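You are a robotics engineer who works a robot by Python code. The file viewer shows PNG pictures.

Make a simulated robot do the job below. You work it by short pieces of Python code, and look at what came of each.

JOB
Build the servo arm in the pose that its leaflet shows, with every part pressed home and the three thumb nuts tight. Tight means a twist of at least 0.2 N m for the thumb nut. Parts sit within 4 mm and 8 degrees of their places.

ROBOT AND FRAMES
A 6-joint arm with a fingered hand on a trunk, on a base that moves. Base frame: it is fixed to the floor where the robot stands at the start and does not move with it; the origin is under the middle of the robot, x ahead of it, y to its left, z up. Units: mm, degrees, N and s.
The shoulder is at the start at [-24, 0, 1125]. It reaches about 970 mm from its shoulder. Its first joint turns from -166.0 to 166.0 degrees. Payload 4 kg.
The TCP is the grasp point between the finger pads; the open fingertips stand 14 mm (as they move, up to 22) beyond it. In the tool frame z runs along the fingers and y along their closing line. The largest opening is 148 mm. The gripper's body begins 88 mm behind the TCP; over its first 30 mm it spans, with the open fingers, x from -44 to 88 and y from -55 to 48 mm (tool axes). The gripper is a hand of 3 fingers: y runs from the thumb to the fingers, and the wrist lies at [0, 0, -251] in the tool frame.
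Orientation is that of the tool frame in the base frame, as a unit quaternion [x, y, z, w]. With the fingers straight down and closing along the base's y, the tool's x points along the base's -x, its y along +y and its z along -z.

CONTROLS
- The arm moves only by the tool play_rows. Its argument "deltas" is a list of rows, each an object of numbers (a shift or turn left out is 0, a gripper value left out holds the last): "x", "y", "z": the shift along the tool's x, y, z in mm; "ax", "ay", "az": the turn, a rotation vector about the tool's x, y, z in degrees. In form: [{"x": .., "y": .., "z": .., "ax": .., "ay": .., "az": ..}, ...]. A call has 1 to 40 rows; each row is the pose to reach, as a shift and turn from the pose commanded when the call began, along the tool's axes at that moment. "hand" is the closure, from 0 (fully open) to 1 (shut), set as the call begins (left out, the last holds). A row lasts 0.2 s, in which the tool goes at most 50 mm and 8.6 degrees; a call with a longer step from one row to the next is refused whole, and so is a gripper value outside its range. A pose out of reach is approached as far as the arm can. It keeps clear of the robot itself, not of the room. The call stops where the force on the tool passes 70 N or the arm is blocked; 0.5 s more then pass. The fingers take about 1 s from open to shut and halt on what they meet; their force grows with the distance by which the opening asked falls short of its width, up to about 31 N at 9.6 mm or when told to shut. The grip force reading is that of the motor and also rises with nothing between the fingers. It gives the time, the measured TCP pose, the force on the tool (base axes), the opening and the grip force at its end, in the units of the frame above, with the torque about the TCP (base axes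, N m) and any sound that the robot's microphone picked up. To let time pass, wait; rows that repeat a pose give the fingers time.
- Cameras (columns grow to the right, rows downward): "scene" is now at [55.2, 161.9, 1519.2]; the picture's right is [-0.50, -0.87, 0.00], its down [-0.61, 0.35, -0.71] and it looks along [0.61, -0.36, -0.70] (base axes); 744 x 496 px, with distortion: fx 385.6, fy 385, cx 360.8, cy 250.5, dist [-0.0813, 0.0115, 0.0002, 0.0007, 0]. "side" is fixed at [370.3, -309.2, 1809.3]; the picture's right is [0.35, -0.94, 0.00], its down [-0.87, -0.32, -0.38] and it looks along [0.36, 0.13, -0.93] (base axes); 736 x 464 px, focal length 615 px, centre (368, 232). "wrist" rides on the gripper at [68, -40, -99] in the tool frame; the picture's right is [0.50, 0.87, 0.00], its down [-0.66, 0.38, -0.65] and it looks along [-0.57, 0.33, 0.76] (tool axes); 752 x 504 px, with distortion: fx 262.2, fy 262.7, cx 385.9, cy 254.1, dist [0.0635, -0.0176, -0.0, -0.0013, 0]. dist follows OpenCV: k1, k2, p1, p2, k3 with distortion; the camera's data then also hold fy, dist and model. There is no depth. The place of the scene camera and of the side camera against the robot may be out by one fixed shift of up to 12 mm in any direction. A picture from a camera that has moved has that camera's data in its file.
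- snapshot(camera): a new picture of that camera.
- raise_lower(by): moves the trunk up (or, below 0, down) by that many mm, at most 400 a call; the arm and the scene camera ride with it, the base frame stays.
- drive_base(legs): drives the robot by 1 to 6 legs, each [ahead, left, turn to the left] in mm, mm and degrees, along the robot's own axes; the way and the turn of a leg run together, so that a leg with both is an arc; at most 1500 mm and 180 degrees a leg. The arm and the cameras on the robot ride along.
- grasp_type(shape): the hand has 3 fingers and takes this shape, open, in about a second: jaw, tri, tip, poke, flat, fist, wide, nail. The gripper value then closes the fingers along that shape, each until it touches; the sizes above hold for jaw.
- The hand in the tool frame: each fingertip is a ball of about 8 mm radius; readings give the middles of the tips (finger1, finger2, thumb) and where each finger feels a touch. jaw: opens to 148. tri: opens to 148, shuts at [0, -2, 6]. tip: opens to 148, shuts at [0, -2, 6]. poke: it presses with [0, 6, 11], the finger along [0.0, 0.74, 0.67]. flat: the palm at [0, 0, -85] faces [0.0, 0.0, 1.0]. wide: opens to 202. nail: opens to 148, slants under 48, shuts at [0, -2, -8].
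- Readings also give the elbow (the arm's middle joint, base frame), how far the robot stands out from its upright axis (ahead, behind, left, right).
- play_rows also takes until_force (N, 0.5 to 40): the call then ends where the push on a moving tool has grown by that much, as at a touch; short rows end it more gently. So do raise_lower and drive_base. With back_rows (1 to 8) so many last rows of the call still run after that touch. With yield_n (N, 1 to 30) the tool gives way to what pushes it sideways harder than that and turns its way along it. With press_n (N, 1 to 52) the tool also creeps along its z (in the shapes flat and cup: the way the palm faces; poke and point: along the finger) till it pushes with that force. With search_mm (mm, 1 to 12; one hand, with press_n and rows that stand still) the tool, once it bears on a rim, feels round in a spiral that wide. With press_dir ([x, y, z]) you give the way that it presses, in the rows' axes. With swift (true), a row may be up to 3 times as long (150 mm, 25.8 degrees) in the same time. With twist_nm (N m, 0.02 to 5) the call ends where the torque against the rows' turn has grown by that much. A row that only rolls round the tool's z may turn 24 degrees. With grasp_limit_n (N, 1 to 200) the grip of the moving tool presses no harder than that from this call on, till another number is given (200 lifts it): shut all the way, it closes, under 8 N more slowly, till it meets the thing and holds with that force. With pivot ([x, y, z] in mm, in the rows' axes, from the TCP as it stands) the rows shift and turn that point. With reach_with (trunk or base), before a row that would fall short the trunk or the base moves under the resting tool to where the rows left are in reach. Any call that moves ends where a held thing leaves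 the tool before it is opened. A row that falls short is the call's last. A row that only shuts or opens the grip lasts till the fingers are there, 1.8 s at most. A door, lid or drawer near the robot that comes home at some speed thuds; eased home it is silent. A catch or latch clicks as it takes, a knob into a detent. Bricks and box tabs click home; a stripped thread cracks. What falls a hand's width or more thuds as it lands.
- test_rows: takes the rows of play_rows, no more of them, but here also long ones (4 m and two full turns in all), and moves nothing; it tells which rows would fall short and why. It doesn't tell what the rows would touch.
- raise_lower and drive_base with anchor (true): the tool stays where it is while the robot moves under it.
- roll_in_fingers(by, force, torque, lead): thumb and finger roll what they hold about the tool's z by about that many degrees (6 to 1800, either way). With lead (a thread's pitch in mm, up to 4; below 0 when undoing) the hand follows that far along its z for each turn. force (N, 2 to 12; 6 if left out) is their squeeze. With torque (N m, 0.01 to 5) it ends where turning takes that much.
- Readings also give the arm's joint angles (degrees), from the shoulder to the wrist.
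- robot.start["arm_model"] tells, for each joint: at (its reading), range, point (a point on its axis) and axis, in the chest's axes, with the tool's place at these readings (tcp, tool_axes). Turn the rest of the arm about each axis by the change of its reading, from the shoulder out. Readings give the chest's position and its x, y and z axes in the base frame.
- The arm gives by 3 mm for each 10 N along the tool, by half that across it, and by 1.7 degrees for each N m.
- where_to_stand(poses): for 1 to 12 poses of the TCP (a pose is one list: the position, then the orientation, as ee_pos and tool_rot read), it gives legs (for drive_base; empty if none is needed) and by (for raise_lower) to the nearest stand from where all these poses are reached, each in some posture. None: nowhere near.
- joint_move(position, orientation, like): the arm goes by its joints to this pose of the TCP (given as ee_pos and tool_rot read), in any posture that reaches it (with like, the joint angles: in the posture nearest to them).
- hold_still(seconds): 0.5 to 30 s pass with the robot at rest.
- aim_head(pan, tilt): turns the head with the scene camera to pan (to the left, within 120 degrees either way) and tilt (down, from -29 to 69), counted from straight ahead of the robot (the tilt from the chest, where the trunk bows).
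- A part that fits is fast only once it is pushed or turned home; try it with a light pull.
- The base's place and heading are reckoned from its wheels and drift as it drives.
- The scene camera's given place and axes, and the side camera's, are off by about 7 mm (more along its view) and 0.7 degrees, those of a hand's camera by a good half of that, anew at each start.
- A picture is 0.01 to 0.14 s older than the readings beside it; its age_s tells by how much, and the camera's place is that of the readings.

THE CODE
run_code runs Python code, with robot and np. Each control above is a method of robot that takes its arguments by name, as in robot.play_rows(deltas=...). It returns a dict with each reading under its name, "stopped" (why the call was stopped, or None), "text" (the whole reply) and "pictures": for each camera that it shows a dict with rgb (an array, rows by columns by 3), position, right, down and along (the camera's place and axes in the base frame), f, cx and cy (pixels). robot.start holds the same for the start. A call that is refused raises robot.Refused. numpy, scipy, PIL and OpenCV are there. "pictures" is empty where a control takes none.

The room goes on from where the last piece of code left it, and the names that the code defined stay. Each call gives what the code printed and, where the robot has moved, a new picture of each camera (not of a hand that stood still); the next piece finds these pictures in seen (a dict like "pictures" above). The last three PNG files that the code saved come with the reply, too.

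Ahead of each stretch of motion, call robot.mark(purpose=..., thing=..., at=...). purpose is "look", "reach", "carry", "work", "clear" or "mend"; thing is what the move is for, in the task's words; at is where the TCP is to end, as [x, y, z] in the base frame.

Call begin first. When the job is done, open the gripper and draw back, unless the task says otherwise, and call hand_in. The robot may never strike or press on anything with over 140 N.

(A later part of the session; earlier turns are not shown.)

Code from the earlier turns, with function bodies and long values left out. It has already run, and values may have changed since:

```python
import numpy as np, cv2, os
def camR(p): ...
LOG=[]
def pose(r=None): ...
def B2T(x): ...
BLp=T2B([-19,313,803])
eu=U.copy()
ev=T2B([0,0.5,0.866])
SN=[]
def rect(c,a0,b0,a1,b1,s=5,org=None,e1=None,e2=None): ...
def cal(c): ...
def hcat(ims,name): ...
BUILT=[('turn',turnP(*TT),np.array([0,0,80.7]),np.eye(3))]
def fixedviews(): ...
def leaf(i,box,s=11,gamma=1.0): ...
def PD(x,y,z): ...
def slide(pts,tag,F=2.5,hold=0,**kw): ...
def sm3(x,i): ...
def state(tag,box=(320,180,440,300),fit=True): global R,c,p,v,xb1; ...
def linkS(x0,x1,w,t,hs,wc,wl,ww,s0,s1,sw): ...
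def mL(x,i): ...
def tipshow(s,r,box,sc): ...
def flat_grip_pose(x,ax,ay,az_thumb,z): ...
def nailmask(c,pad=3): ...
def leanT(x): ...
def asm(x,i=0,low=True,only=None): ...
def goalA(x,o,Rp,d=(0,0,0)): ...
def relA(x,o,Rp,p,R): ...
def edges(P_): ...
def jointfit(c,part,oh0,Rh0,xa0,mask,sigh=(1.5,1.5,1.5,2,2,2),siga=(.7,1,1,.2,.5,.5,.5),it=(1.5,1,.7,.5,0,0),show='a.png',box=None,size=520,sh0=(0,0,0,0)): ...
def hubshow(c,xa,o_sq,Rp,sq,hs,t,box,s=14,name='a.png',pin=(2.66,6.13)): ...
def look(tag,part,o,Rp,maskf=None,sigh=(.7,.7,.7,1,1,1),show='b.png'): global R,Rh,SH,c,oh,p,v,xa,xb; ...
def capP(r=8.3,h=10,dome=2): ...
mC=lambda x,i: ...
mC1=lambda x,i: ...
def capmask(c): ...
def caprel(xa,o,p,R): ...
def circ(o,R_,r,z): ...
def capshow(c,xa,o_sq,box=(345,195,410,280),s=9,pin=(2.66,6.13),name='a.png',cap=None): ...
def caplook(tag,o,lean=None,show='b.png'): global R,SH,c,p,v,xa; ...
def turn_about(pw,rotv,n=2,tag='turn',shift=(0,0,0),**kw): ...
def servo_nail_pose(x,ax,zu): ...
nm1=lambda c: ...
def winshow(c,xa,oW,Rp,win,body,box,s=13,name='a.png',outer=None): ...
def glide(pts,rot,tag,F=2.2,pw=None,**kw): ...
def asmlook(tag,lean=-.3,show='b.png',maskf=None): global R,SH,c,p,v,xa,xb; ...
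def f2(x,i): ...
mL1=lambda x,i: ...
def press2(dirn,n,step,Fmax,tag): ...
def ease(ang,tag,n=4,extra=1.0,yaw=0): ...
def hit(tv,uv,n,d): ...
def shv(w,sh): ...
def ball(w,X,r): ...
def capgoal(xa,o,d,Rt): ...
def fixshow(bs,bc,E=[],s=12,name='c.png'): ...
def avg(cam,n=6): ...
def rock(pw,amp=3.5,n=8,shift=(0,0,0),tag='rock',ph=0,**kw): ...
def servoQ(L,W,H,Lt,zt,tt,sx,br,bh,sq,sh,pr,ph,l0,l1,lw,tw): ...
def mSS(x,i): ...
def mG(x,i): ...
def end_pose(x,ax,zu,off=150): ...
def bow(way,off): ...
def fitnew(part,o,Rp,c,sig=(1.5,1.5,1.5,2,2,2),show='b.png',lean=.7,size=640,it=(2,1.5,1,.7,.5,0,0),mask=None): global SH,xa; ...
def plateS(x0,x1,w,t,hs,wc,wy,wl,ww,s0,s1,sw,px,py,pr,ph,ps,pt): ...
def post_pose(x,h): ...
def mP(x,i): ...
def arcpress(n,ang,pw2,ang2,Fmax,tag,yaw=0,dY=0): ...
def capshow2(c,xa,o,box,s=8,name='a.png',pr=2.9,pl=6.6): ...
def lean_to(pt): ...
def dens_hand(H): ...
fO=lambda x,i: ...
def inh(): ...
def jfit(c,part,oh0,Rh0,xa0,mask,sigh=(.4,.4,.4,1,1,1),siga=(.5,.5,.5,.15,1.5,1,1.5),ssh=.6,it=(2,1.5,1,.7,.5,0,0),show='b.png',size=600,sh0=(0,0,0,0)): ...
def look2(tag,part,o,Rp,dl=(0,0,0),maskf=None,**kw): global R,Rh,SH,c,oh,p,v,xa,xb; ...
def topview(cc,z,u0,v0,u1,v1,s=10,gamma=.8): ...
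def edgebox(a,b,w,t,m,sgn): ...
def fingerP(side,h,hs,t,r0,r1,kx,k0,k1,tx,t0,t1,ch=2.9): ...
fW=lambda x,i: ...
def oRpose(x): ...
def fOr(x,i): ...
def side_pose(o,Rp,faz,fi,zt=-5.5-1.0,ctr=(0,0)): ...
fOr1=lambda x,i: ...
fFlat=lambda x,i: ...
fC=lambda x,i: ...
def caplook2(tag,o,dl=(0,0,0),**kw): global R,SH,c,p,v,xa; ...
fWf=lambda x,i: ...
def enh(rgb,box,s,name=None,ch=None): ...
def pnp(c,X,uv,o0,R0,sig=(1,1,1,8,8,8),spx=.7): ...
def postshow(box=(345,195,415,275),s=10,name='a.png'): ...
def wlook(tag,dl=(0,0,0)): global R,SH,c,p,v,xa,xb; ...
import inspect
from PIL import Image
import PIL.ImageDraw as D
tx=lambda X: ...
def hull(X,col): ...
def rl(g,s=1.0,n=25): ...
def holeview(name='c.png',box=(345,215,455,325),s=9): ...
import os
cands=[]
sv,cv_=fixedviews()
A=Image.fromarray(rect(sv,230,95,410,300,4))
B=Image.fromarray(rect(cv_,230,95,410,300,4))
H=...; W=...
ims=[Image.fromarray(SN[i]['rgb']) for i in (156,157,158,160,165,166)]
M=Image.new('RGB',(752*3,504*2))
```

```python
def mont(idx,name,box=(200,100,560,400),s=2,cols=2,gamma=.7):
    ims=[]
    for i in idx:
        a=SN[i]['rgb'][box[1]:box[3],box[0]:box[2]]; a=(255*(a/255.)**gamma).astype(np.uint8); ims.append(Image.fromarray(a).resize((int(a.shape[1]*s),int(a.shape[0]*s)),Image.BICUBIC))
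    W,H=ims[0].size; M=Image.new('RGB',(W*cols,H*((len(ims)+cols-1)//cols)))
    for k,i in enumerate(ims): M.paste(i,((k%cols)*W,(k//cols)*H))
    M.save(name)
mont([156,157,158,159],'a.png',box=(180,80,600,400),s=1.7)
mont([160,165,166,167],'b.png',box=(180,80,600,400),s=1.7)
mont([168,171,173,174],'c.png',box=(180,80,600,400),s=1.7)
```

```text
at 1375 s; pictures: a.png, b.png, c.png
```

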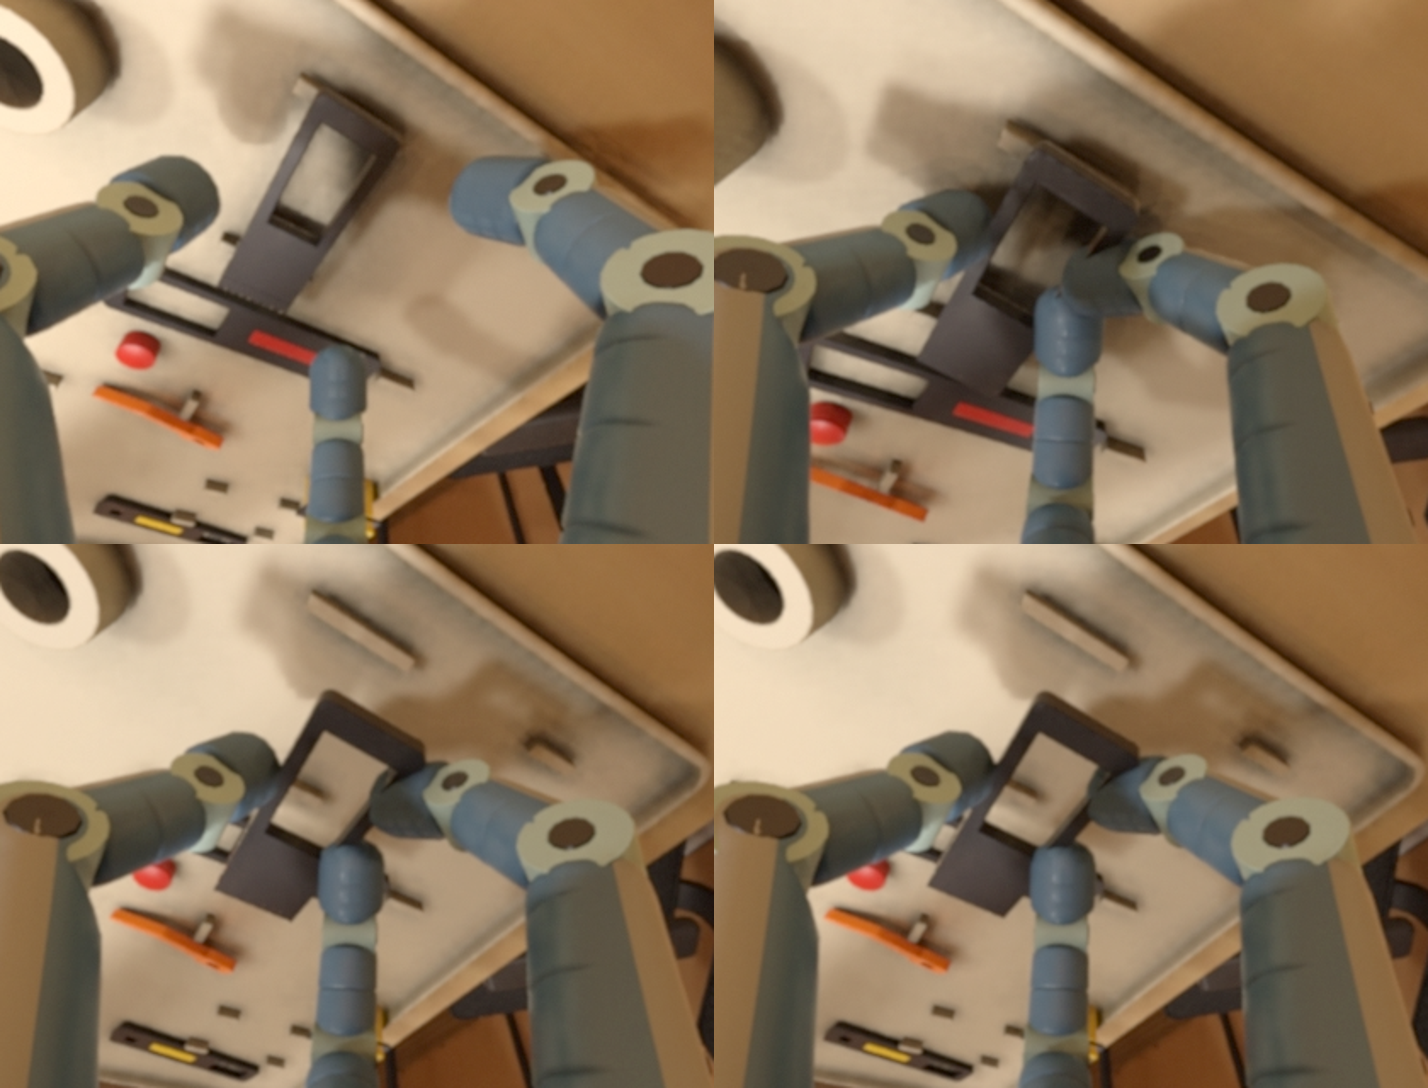

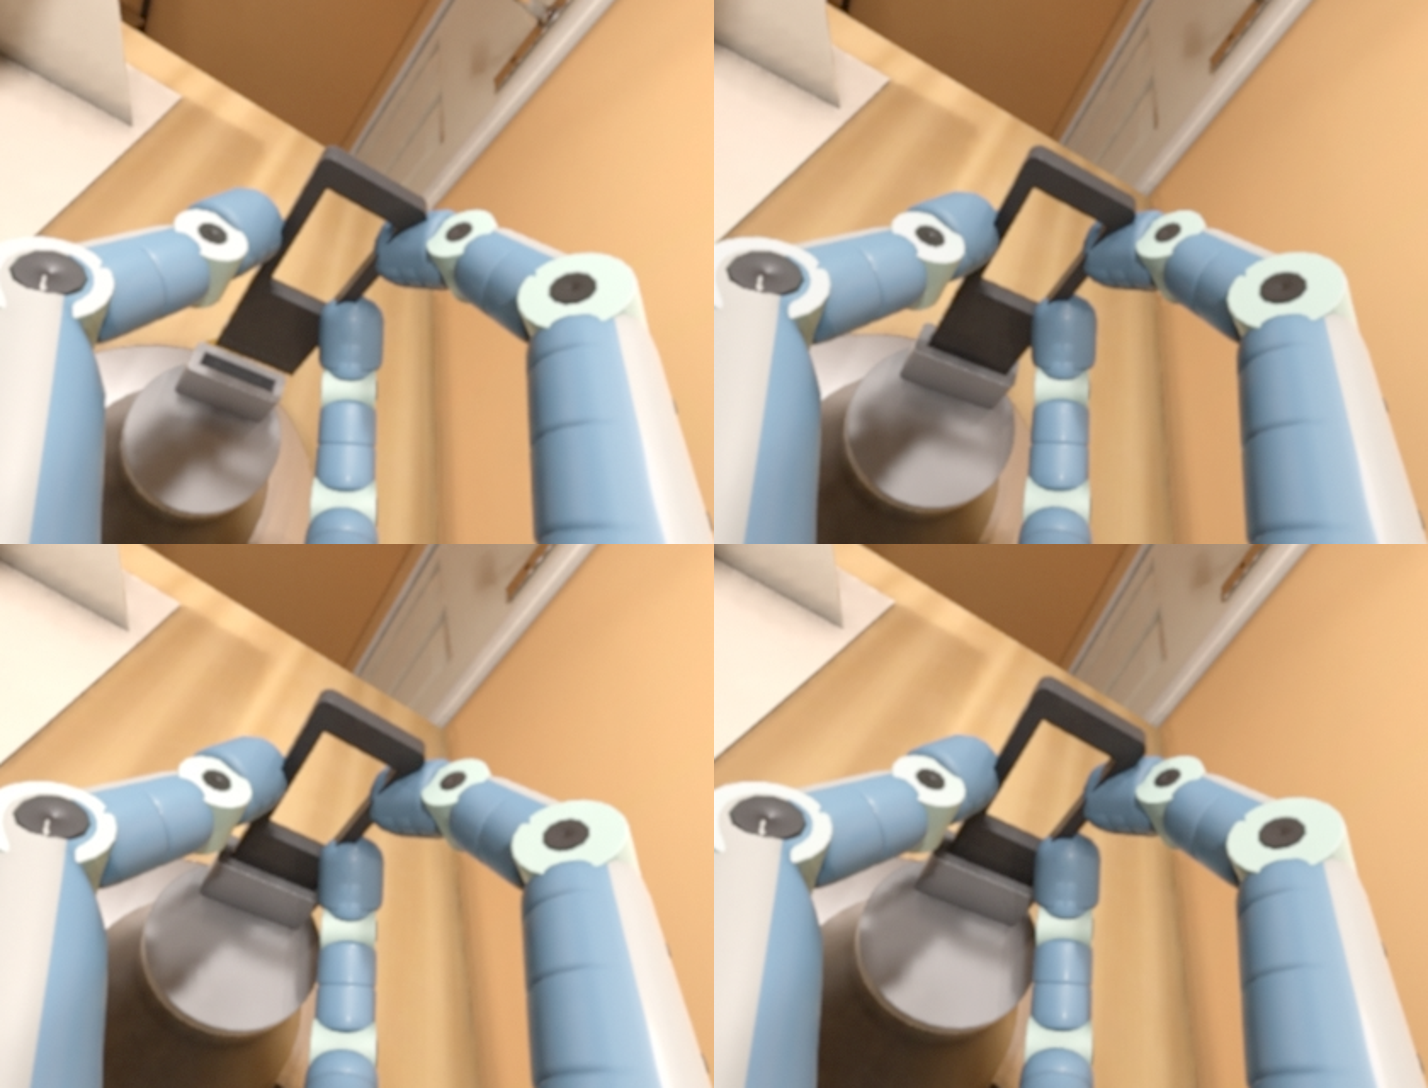

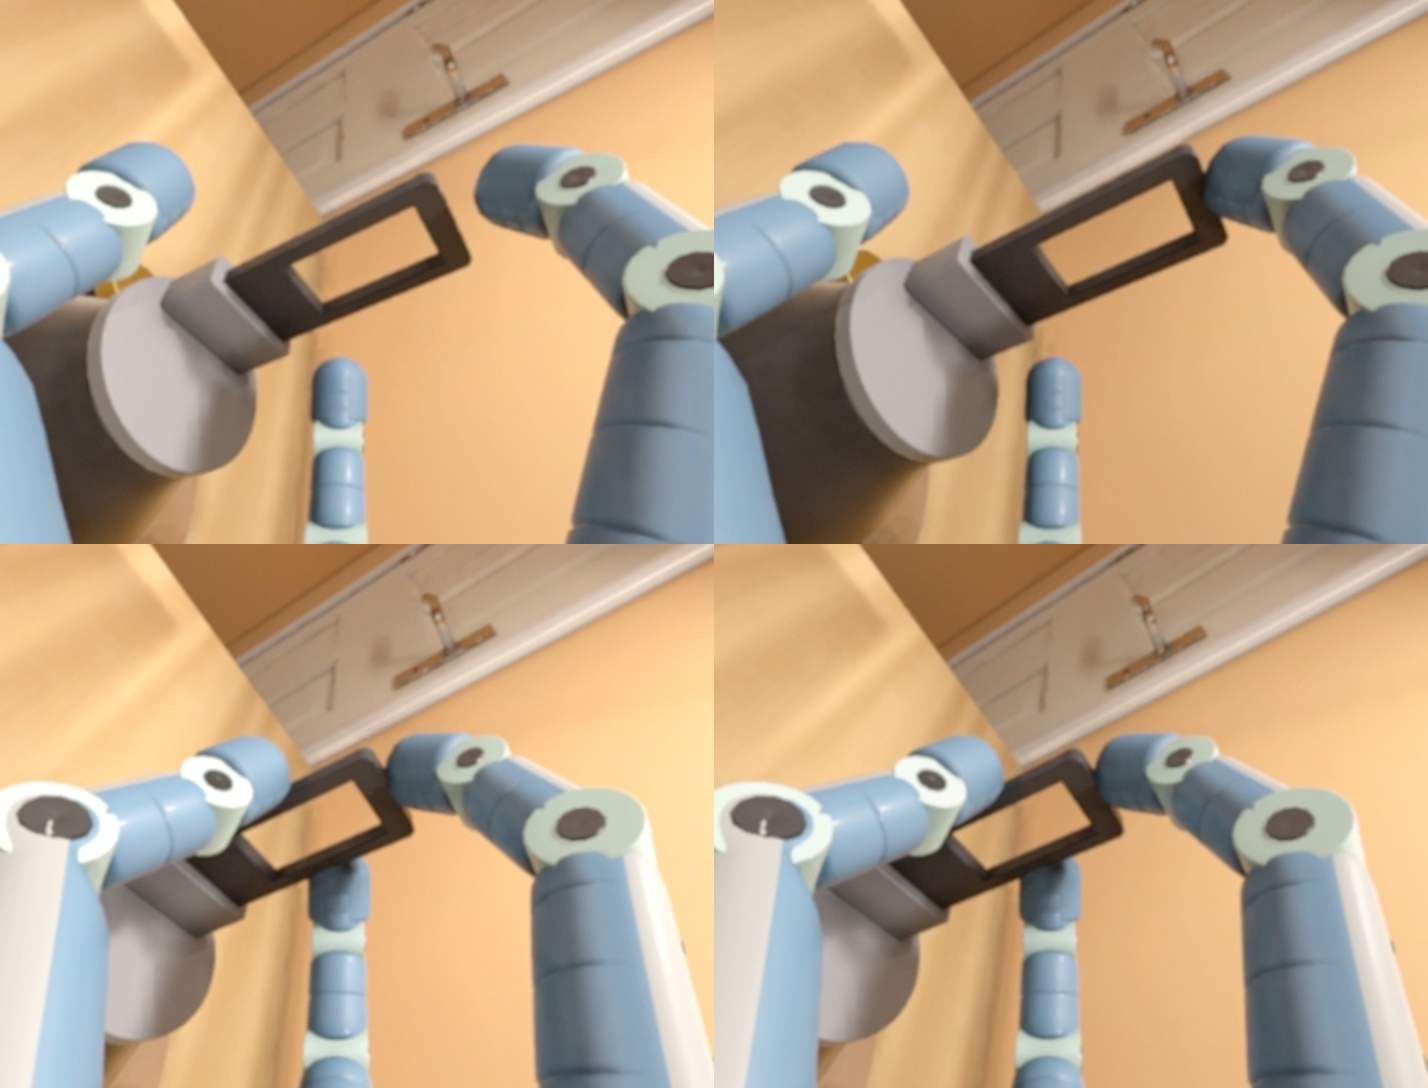

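```python
def showlog(t0,t1):
    for L in LOG:
        if t0<L['time_s']<t1: print(L['tag'],round(L['time_s'],1),B2T(L['ee_pos']).round(1),B2T(L.get('mean force',L['wrist_force'])).round(1),L['opening'],L.get('heard',''),(L['stopped'] or '')[:40])
showlog(50,104); print(); showlog(1018,1032)
```

```text
blue4 55.2 [358.7 634.3 884.6] [ 0.2  0.4 -1.2] 24.8  
blue5 55.8 [355.7 633.  874.3] [ 1.   0.4 -1.1] 24.8  
blue6 57.2 [357.  634.4 871.3] [ 0.1  0.5 -0.6] 24.7  stopped in row 4: the force on the tool 
blue7 59.7 [356.9 633.2 863.5] [0.4 2.6 0.2] 24.4  
blue8 61.2 [358.  634.1 849.3] [ 0.5 -0.  -0.4] 23.8  
blue9 62.0 [357.9 634.3 846.8] [ 0.   0.1 -1.1] 23.8 snap 
blue9 62.9 [357.7 634.4 846.7] [ 2.2 -0.9  1.8] 24.0  
blue9 63.6 [357.9 634.3 846.5] [ 1.1 -0.2  6.2] 24.0  
blue9 64.3 [358.  634.4 846.3] [ 1.9 -1.9 12.6] 24.4  
rel 65.3 [358.9 633.3 846.4] [ 0.5 -0.3  0. ] 62.8 pop 
blue10 66.4 [359.4 632.9 894. ] [ 0.5 -0.2  0.1] 60.9  
cone1 69.3 [635.5 369.7 922.6] [-0.2 -0.1  0.6] 111.0  
blue11 72.7 [355.5 632.8 867.5] [-0.5 -0.1 -0.7] 55.6  
blue12 73.3 [354.8 633.1 847.1] [-0.2 -0.2  0.8] 55.6  
grip 74.6 [355.  631.3 848.6] [ 1.5 -0.5  1.4] 28.5  
blue13 75.7 [356.2 634.1 847.9] [ 3.1 -0.6  4.8] 25.4  
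blue13 76.8 [357.2 631.  848.6] [4.7 0.9 6.7] 24.5  
blue13 77.8 [357.4 631.1 848.5] [ 3.4 -0.8  8.5] 25.0  
pull 78.7 [357.8 631.1 848.6] [1.6 0.4 2.3] 24.8  
pull 79.6 [357.7 631.1 848.7] [ 2.8 -0.4  0.6] 24.3  
pull 80.5 [357.2 632.  848.8] [ 0.1  0.3 -1.2] 24.2  
pull 81.4 [355.9 631.  851. ] [-1.5  0.6 -0.9] 23.7  
pull 82.1 [355.8 632.5 851.7] [-1.5  0.4 -1. ] 23.4  
reseat 82.8 [357.6 631.9 850.1] [-1.   1.5 -0.1] 23.3  
reseat 83.5 [357.6 631.9 850. ] [-0.5  0.5  0.2] 23.7  
reseat 84.4 [356.9 632.6 849.2] [-0.5  0.8  0.8] 23.7  
reseat 85.2 [356.8 632.6 849.1] [-0.6  0.3  0.7] 23.9  
reseat 86.3 [357.2 632.7 848.8] [-1.3  0.7  1.8] 24.2  
reseat 87.0 [357.1 632.7 848.6] [-0.3  0.4  4.5] 24.3  
reseat 87.8 [357.1 632.7 848.7] [-0.6  0.4  5.1] 24.3  
out 89.0 [356.8 631.6 858.2] [ 0.1 -0.7 -0.8] 24.0  
in 90.2 [357.9 632.  853.5] [ 0.1 -0.1  0.4] 23.8  
reseat 90.9 [357.4 632.1 850.4] [0.1 0.4 0.7] 23.8  
reseat 91.6 [358.  633.2 850.6] [-0.5  0.5  0.3] 23.8  
reseat 92.3 [356.8 631.5 848. ] [0.4 1.7 0.5] 23.8  
reseat 93.0 [356.8 631.7 847.7] [0.6 1.5 1.6] 23.8  
reseat 93.7 [356.4 632.4 849.6] [0.  0.1 4.1] 23.8  
reseat 94.4 [356.4 632.4 849.5] [0.1 0.3 5.8] 23.8  
rel 95.3 [357.  631.1 848.4] [-0.7  0.6  0.5] 52.2  
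over 96.4 [387.  634.9 863.9] [-0.5 -0.2  0.8] 57.1  
touch 97.6 [388.4 635.  862. ] [-0.5 -0.2  1.3] 56.0 snap stopped in row 3: the force on the tool 
cone2 100.7 [636.1 373.1 913.8] [ 0.2 -0.1  0.1] 113.6  
cone3 102.0 [636.4 371.9 836.6] [-0.6  0.1  0.2] 113.6  
grip 103.7 [636.5 371.8 837.1] [ 0.1 -0.1  0.5] 84.7  

rcap_on 1020.9 [353.4 638.2 959.7] [-0.4  0.2  0.6] 15.5  
rcap_press 1021.3 [353.  638.3 959.2] [2.5 0.  1.4] 16.1  
rcap_press 1021.6 [351.2 638.  958.9] [ 3.3 -0.9  1.2] 16.2  
rcap_press 1022.1 [350.6 637.1 958.6] [3.8 0.4 1.4] 16.3  
rcap_tilt 1023.0 [349.9 637.  959.1] [ 2.  -0.3  0.7] 16.3  
rcap_press 1023.6 [349.8 638.4 959.3] [ 2.3 -0.5  0.7] 15.9  
rcap_press 1023.9 [349.6 638.5 959.4] [ 1.2 -0.3  0.6] 15.9  
rcap_press 1024.3 [348.2 638.7 959.2] [ 2.7 -0.1  1.2] 16.0  
rcap_press 1024.8 [347.6 638.5 959.4] [3.2 0.2 0. ] 16.2  
rcap_press 1025.2 [348.  638.6 959.1] [ 4.6 -0.5  2.4] 16.3  
rcap_off 1028.6 [363.1 638.3 957.9] [-0.4 -0.6 -1.2] 21.1 snap 
rcap_shut 1029.5 [364.4 639.3 957.6] [-1.2 -0.3 -0.3] 5.5
at 1375 s; pictures: none, as the robot has not moved
```

```python
showlog(1226,1262); print(); showlog(1325,1345)
for L in LOG:
    if 'heard' in L and L['time_s']<1000: print([l for l in L['text'].split('\n') if 'hear' in l or 'snap' in l or 'pop' in l])
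```

```text
gcap_ease 1226.4 [ 393.8  542.5 1052.2] [ 0.2  0.5 -0.7] 0.0  
gcap_ease 1226.9 [ 397.1  542.2 1050.4] [ 0.5 -0.  -0.7] 0.0  
gcap_ease 1227.5 [ 400.4  542.2 1048.3] [-0.8  0.  -0.8] 0.0  
gcap_ease 1228.2 [ 404.4  543.  1048.3] [-0.1  0.   0.1] 0.0 snap 
to_ycap_hold 1229.9 [ 389.7  631.4 1053.2] [-0.2  0.1  0.7] 21.9  
hold_in 1231.1 [ 373.7  630.7 1054.3] [ 0.3 -0.9 -0.7] 22.0  
grip 1232.3 [ 373.3  630.8 1053.9] [-0.2 -0.1  0.1] 15.1  
brk_upright 1233.8 [ 369.5  638.6 1053.3] [-0.2 -0.4 -0.5] 15.2  
brk_spiral 1241.3 [ 369.   639.  1052.6] [ 0.5 -0.3  0.3] 14.8  
brk_press3 1242.0 [ 369.2  637.9 1052.4] [ 0.5 -0.3  2.1] 14.9  
brk_press3 1242.6 [ 370.3  637.3 1051.8] [ 1.2 -0.2  5. ] 15.1  
brk_press3 1243.1 [ 370.3  637.1 1051.6] [ 2.1 -1.   5.2] 14.7  
brk_press3 1243.6 [ 369.8  637.2 1051.4] [ 1.8 -0.3  8.9] 14.7  
brk_spiral2 1247.9 [ 368.7  638.  1050.9] [ 1.8 -1.3  8.5] 14.6  
brk_rest 1249.7 [ 374.   630.9 1053. ] [-0.4  0.4  0.8] 15.1  
ycap_let_go 1250.7 [ 374.3  630.7 1053.3] [-0.1  0.1 -0.5] 22.1  
ycap_back 1252.2 [ 418.4  631.  1051.8] [-0.   0.9 -0.6] 21.6  
to_orange 1257.4 [572.7 485.9 868.6] [ 0.7 -0.3 -1.1] 27.9  
orange_down 1258.7 [574.2 483.4 827. ] [0.3 1.1 0. ] 27.9  
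orange_shift 1259.3 [575.6 484.2 825.2] [-0.1  0.9  0.4] 27.9  
grip 1260.2 [575.6 484.2 825.2] [-0.   0.1  0. ] 19.3  
open 1261.2 [575.6 484.2 825.4] [-0.1  0.1 -0.1] 28.0  
orange_shift 1261.9 [580.5 483.4 827. ] [-0.2  0.1 -0.1] 28.5  

ocap_on 1325.6 [409.2 532.8 986.9] [-0.   0.9  0.1] 14.8  
ocap_on2 1327.1 [400.9 532.  988.6] [ 1.2 -1.   0.2] 14.9  
ocap_press 1327.8 [399.1 532.7 988.9] [ 2.6 -0.2  0.6] 15.4  
ocap_press 1328.3 [398.6 531.1 988.8] [ 2.7 -1.   0.1] 15.1  
ocap_press 1328.8 [398.3 530.7 990.8] [2.3 1.5 0. ] 15.1  
ocap_press 1329.3 [397.6 530.6 991. ] [2.9 0.4 0.2] 15.1  
ocap_press 1329.9 [396.8 530.4 992.2] [ 4.1  0.1 -0.3] 15.1  
ocap_square 1330.9 [396.2 530.4 992.3] [4.1 0.4 0.2] 15.7  
ocap_hold 1331.2 [396.2 530.3 992.3] [4.1 0.2 1.4] 15.7  
ocap_ease 1332.4 [404.5 532.9 985.4] [ 1.1 -0.7  0.9] 14.8  
ocap_open 1333.6 [404.1 533.1 985.2] [ 0.8 -0.2  0.3] 21.1  
ocap_back 1334.8 [418.4 531.8 985.8] [-0.1  0.3  0.4] 21.9  
ocap_shut 1336.1 [418.3 531.9 985.8] [-0. -0. -0.] 0.0  
ocap_top 1337.4 [410.5 532.1 989.6] [ 1.9 -0.1  0.2] 0.0  
ocap_press 1337.9 [409.1 530.8 991.1] [2.4 0.5 0.1] 0.0  
ocap_press 1338.4 [408.  530.6 990.3] [2.7 0.6 0.4] 0.0  
ocap_press 1338.9 [407.6 529.7 990.7] [ 4.3 -0.   0.8] 0.0  
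ocap_press 1339.4 [408.  530.2 991.2] [5.1 1.2 1.1] 0.0  
ocap_leave 1341.3 [429.2 532.8 986.8] [-0.1 -0.  -0.4] 0.0  
ocap_touch 1342.6 [415.8 531.6 989. ] [ 0.9 -0.1 -0.9] 0.0 snap 
ocap_off 1343.3 [425.2 532.3 987.2] [ 1.2 -0.1  0.1] 0.0  
['heard: snap']
['heard: pop']
['heard: snap']
['heard: snap']
['heard: snap']
at 1375 s; pictures: none, as the robot has not moved
```

```python
import linecache
ks=[k for k in linecache.cache if 'brk_spiral' in ''.join(linecache.cache[k][2])] if linecache.cache else []
print(ks)
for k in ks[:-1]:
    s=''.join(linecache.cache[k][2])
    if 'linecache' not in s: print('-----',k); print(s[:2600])
showlog(1100,1140); print(); showlog(1200,1227)
```

```text
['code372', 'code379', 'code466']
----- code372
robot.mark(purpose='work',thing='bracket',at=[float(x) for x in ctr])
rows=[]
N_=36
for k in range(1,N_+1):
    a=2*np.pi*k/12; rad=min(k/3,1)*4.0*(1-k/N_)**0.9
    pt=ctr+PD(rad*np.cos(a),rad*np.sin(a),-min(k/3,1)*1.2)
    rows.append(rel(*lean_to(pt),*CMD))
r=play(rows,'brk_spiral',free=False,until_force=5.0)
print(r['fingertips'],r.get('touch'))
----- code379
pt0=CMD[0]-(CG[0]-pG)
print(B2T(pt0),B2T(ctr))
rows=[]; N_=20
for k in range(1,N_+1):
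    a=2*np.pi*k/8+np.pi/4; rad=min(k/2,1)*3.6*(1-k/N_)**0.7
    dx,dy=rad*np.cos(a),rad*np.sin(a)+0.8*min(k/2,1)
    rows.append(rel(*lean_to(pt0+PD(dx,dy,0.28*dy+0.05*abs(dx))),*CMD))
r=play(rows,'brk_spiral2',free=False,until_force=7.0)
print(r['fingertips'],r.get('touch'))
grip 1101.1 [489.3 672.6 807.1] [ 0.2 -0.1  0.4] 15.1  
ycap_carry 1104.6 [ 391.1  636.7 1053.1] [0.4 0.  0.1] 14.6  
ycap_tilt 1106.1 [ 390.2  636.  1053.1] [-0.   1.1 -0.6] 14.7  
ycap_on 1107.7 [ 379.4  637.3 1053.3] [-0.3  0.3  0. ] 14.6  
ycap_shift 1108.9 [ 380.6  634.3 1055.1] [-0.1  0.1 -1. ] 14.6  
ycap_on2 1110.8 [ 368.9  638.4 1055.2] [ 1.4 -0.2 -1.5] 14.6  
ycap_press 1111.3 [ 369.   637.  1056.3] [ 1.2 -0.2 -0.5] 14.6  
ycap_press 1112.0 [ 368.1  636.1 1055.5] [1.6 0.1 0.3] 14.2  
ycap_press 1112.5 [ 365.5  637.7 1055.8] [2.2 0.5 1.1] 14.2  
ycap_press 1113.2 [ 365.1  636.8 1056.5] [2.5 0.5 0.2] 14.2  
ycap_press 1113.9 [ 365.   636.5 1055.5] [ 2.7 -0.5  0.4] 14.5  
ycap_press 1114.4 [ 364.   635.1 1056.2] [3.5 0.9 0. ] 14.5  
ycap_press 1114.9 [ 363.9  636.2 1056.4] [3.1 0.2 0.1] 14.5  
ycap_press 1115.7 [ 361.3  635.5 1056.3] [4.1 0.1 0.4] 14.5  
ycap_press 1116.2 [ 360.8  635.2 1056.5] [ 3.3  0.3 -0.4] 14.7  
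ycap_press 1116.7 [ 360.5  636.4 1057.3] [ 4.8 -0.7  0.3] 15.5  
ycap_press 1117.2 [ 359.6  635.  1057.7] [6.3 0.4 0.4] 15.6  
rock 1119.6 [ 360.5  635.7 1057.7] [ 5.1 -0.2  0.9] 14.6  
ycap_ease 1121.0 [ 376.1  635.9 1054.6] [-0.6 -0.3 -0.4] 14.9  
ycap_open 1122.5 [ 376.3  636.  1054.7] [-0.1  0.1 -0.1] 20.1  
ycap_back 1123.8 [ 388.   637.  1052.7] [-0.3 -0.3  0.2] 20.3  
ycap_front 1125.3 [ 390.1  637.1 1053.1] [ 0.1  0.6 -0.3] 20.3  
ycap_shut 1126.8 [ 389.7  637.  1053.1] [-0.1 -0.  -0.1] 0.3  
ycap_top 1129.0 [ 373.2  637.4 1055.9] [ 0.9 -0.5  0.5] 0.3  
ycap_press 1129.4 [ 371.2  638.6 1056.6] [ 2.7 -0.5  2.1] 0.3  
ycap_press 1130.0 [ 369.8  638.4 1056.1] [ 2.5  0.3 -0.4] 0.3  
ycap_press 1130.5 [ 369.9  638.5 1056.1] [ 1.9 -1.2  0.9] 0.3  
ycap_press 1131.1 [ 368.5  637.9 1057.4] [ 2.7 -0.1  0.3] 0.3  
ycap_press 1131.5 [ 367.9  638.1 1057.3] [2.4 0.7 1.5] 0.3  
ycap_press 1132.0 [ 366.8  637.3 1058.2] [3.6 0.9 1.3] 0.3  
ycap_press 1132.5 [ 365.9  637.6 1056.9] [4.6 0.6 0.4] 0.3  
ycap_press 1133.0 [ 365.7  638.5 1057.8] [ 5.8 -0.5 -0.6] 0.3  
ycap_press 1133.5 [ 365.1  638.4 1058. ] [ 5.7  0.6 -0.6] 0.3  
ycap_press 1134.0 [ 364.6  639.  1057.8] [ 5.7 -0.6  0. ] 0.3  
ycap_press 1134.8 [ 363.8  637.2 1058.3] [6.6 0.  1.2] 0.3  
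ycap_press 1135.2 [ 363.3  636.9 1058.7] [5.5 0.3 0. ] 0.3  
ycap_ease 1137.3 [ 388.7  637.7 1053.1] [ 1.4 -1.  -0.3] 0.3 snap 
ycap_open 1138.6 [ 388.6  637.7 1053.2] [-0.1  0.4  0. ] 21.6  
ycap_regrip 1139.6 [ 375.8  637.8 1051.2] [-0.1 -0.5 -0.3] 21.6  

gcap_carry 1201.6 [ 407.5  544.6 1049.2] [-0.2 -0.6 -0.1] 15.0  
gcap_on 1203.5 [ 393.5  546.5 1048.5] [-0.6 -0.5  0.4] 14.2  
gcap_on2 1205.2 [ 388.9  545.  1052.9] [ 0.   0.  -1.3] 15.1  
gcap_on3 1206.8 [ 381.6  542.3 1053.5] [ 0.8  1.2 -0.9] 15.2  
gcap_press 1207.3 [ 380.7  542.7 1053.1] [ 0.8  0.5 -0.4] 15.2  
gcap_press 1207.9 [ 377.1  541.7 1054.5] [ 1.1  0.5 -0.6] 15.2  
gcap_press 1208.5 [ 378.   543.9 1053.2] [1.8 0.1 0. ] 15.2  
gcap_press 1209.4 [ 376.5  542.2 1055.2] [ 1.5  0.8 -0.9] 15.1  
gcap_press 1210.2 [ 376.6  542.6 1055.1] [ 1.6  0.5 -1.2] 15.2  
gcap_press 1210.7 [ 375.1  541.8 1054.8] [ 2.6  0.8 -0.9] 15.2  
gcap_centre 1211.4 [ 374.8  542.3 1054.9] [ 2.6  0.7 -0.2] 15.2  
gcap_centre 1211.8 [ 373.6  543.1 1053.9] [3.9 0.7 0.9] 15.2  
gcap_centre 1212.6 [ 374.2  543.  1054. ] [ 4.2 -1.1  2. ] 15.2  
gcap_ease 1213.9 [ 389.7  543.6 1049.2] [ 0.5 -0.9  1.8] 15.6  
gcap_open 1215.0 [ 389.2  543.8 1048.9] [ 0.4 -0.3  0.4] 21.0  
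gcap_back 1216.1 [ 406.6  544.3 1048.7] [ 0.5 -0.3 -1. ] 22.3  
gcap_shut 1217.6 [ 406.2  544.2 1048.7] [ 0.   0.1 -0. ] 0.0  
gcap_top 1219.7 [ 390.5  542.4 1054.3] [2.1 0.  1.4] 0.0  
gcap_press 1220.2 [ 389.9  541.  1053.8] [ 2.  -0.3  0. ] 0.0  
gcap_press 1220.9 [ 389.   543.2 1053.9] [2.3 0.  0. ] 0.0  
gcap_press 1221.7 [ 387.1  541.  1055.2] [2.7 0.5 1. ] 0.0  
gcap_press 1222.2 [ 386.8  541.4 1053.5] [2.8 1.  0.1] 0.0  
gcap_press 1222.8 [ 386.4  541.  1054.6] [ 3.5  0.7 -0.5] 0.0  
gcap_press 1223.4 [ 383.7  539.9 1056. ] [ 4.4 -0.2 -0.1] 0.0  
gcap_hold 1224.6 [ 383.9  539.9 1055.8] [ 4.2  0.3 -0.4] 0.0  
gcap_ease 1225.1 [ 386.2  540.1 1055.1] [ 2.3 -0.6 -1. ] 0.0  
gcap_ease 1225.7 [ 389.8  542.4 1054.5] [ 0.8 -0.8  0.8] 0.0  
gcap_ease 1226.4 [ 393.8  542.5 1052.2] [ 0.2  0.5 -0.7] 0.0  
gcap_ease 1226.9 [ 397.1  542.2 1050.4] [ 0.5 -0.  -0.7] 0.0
at 1375 s; pictures: none, as the robot has not moved
```

```python
A=[leaf(0,(365,190,400,255),s=12),leaf(4,(25,100,75,160),s=13),leaf(6,(25,100,75,160),s=13)]
hcat(A,'a.png')
B=[leaf(4,(195,15,245,105),s=10,gamma=.6),leaf(2,(195,15,245,105),s=10,gamma=.6),leaf(6,(90,100,135,170),s=12.8)]
hcat(B,'b.png')
hcat([Image.fromarray(rect(sv,350,170,440,280,7)),Image.fromarray(rect(cv_,350,170,440,280,7))],'c.png')
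```

```text
at 1375 s; pictures: a.png, b.png, c.png
```

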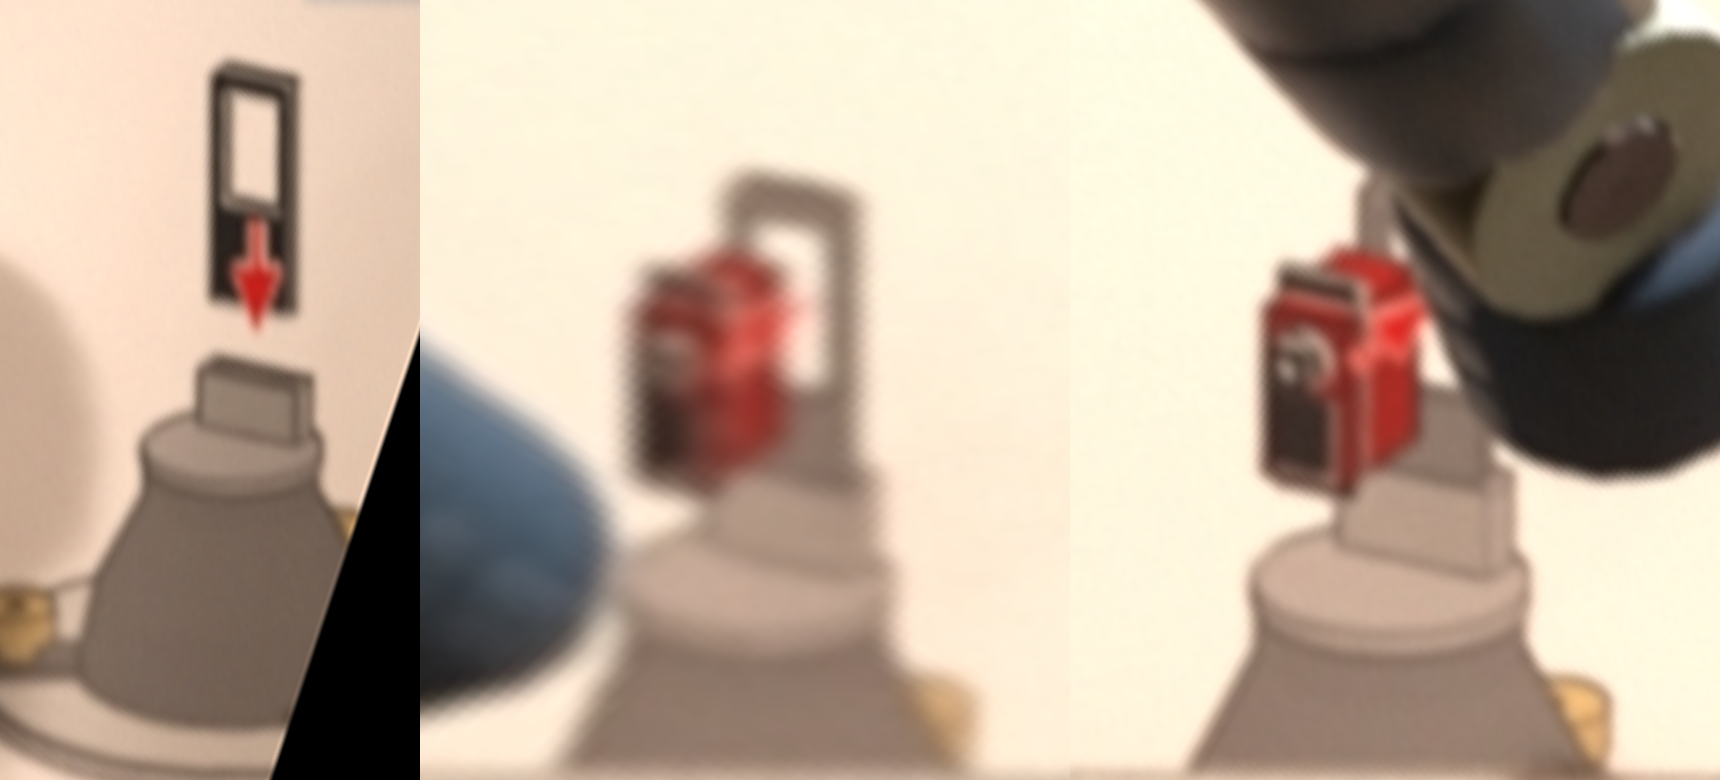

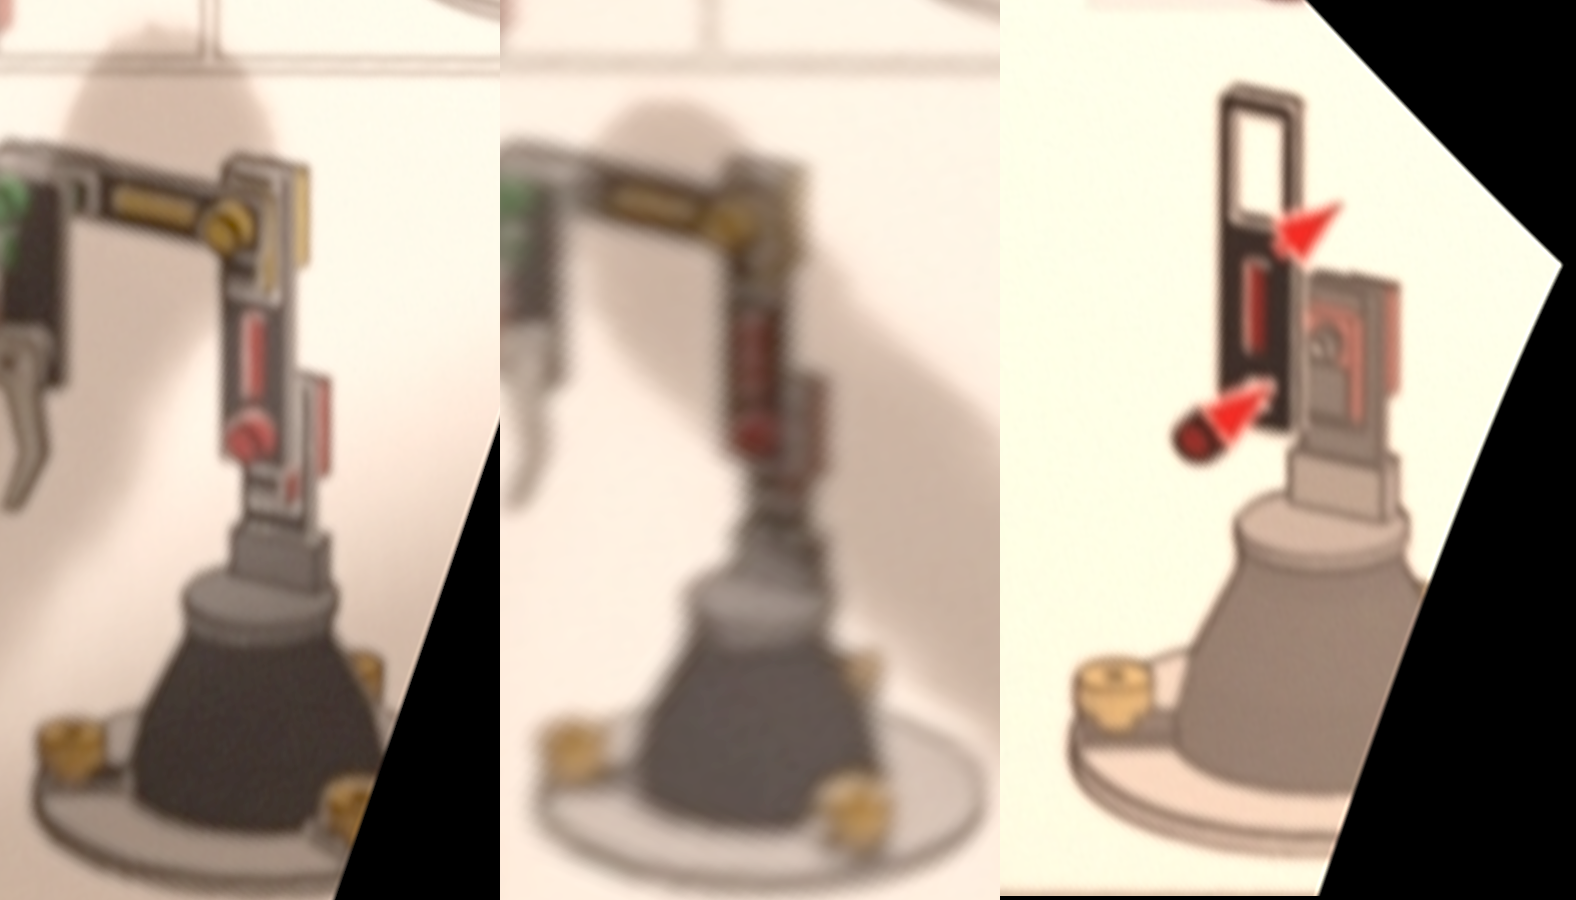

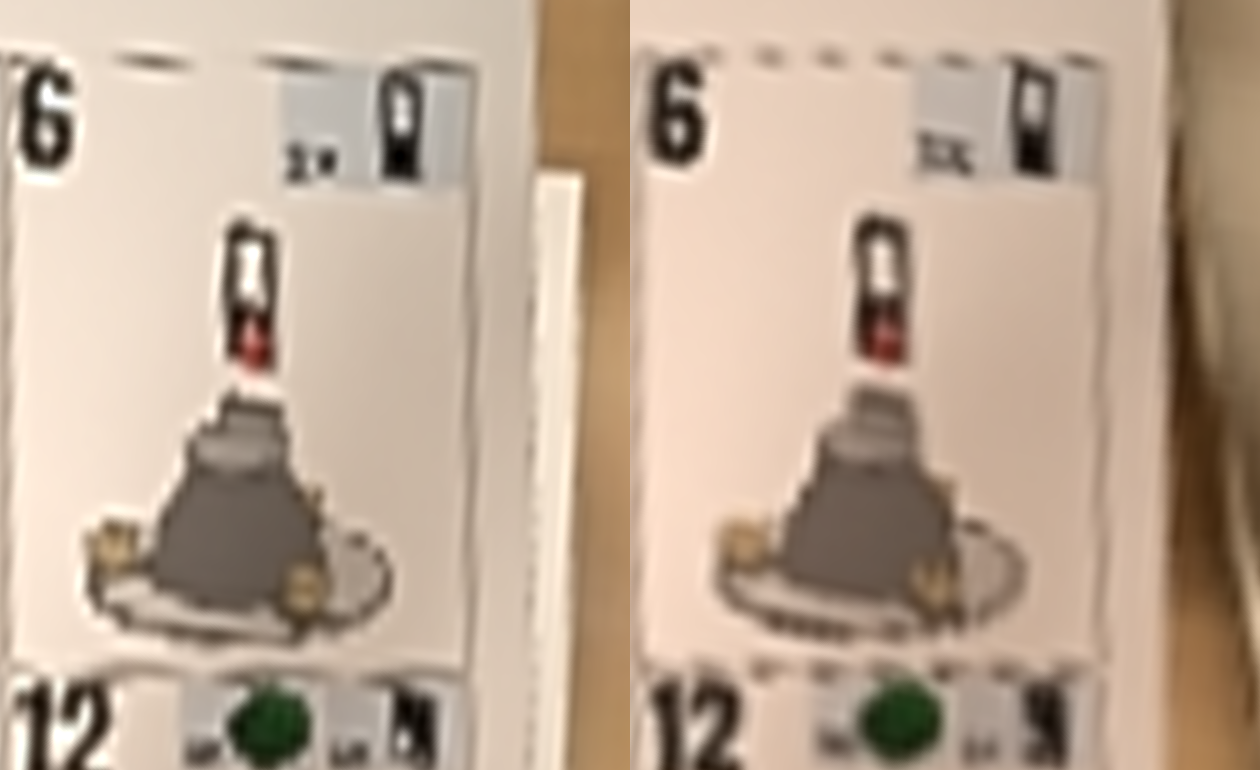

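```python
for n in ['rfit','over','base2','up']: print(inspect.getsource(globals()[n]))
for n,pr,o_,RR in BUILT[:4]:
    print(n,o_.round(2),RR.round(2).tolist()); 
    for q in pr: print('   ',q['t'],q['lo'].round(2),q['hi'].round(2),q['m'],q.get('r'),q['o'].round(2))
```

```text
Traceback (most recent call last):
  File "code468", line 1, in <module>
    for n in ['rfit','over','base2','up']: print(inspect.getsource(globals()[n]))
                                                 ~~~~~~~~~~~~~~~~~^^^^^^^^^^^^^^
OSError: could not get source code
at 1375 s; pictures: none, as the robot has not moved
```

```python
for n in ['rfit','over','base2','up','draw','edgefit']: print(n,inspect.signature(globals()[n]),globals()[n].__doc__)
for n,pr,o_,RR in BUILT[:4]:
    print(n,o_.round(2),RR.round(2).tolist()); 
    for q in pr: print('   ',q['t'],q['lo'].round(2),q['hi'].round(2),q['m'],q.get('r'),q['o'].round(2))
def leafd(i,box,s,sig=.9,n=20,gamma=1.0):
    w=dict(cal(SN[i]) if 'pf' in SN[i] else SN[i]); lin=(w['rgb']/255.)**2.2*255
    w['rgb']=(np.clip(rl(lin,sig,n)/255,0,1)**(1/2.2)*255).astype(np.uint8) if n else w['rgb']
    a=rect(w,*box,s); lo,hi=np.percentile(a,.5),np.percentile(a,99); a=np.clip((a-lo)/(hi-lo),0,1)**gamma*255
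    im=Image.fromarray(a.astype(np.uint8)); d=D.Draw(im)
    for x in range(0,im.size[0],50):
        for y in range(0,im.size[1],50): d.line([x-2,y,x+2,y],fill='blue'); d.line([x,y-2,x,y+2],fill='blue')
        d.text((x+2,2),str(x),fill='blue')
    for y in range(0,im.size[1],50): d.text((2,y+2),str(y),fill='blue')
    return im
leafd(6,(100,115,135,165),22,gamma=1.3).save('a.png')
leafd(6,(35,112,68,155),25,gamma=1.3).save('b.png')
leafd(0,(372,212,398,252),27).save('c.png')
```

```text
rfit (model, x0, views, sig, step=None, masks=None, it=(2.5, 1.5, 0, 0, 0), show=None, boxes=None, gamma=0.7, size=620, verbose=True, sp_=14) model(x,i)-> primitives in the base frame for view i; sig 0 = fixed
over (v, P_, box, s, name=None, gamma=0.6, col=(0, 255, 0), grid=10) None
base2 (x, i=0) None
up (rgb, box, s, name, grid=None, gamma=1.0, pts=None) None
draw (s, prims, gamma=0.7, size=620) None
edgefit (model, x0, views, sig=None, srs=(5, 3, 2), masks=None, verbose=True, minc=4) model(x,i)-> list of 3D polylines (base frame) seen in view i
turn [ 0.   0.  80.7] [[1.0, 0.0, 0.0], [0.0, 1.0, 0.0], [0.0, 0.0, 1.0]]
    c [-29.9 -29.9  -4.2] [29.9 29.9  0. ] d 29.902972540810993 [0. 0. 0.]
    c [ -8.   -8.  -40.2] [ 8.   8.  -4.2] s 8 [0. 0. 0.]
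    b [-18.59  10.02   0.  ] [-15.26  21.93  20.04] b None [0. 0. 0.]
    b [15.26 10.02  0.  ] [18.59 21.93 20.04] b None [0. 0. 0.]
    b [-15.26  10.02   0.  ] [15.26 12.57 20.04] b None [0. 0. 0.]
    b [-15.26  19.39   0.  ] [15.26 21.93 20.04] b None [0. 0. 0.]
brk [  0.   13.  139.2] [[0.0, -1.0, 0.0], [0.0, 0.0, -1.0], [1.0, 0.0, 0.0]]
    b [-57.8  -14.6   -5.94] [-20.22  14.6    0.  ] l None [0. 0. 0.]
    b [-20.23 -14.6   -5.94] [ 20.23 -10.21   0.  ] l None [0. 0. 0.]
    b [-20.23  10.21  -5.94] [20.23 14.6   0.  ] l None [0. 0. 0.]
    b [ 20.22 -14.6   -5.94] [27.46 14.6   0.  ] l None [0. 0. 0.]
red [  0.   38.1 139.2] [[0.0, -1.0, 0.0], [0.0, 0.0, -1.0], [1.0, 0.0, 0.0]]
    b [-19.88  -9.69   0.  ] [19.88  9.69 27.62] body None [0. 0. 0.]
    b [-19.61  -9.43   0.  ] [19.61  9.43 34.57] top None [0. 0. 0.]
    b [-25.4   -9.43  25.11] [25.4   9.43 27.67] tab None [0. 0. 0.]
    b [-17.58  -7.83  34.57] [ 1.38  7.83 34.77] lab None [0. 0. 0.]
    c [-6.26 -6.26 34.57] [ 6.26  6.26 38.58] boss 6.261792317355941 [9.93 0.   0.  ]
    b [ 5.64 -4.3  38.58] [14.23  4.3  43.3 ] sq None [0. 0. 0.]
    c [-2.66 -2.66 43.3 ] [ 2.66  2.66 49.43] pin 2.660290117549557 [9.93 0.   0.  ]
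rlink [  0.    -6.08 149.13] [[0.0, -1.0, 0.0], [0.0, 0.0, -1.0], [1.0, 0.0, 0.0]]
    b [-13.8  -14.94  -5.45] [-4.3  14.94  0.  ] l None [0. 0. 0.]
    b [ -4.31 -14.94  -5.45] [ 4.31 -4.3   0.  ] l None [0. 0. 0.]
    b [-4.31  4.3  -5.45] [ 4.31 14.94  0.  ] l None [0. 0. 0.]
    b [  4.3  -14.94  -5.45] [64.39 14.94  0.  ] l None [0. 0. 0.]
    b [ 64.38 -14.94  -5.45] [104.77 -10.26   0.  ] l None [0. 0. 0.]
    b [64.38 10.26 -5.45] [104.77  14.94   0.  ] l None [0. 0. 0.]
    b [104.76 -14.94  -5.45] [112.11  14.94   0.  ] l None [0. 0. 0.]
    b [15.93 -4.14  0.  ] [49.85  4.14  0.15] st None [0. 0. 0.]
at 1375 s; pictures: a.png, b.png, c.png
```

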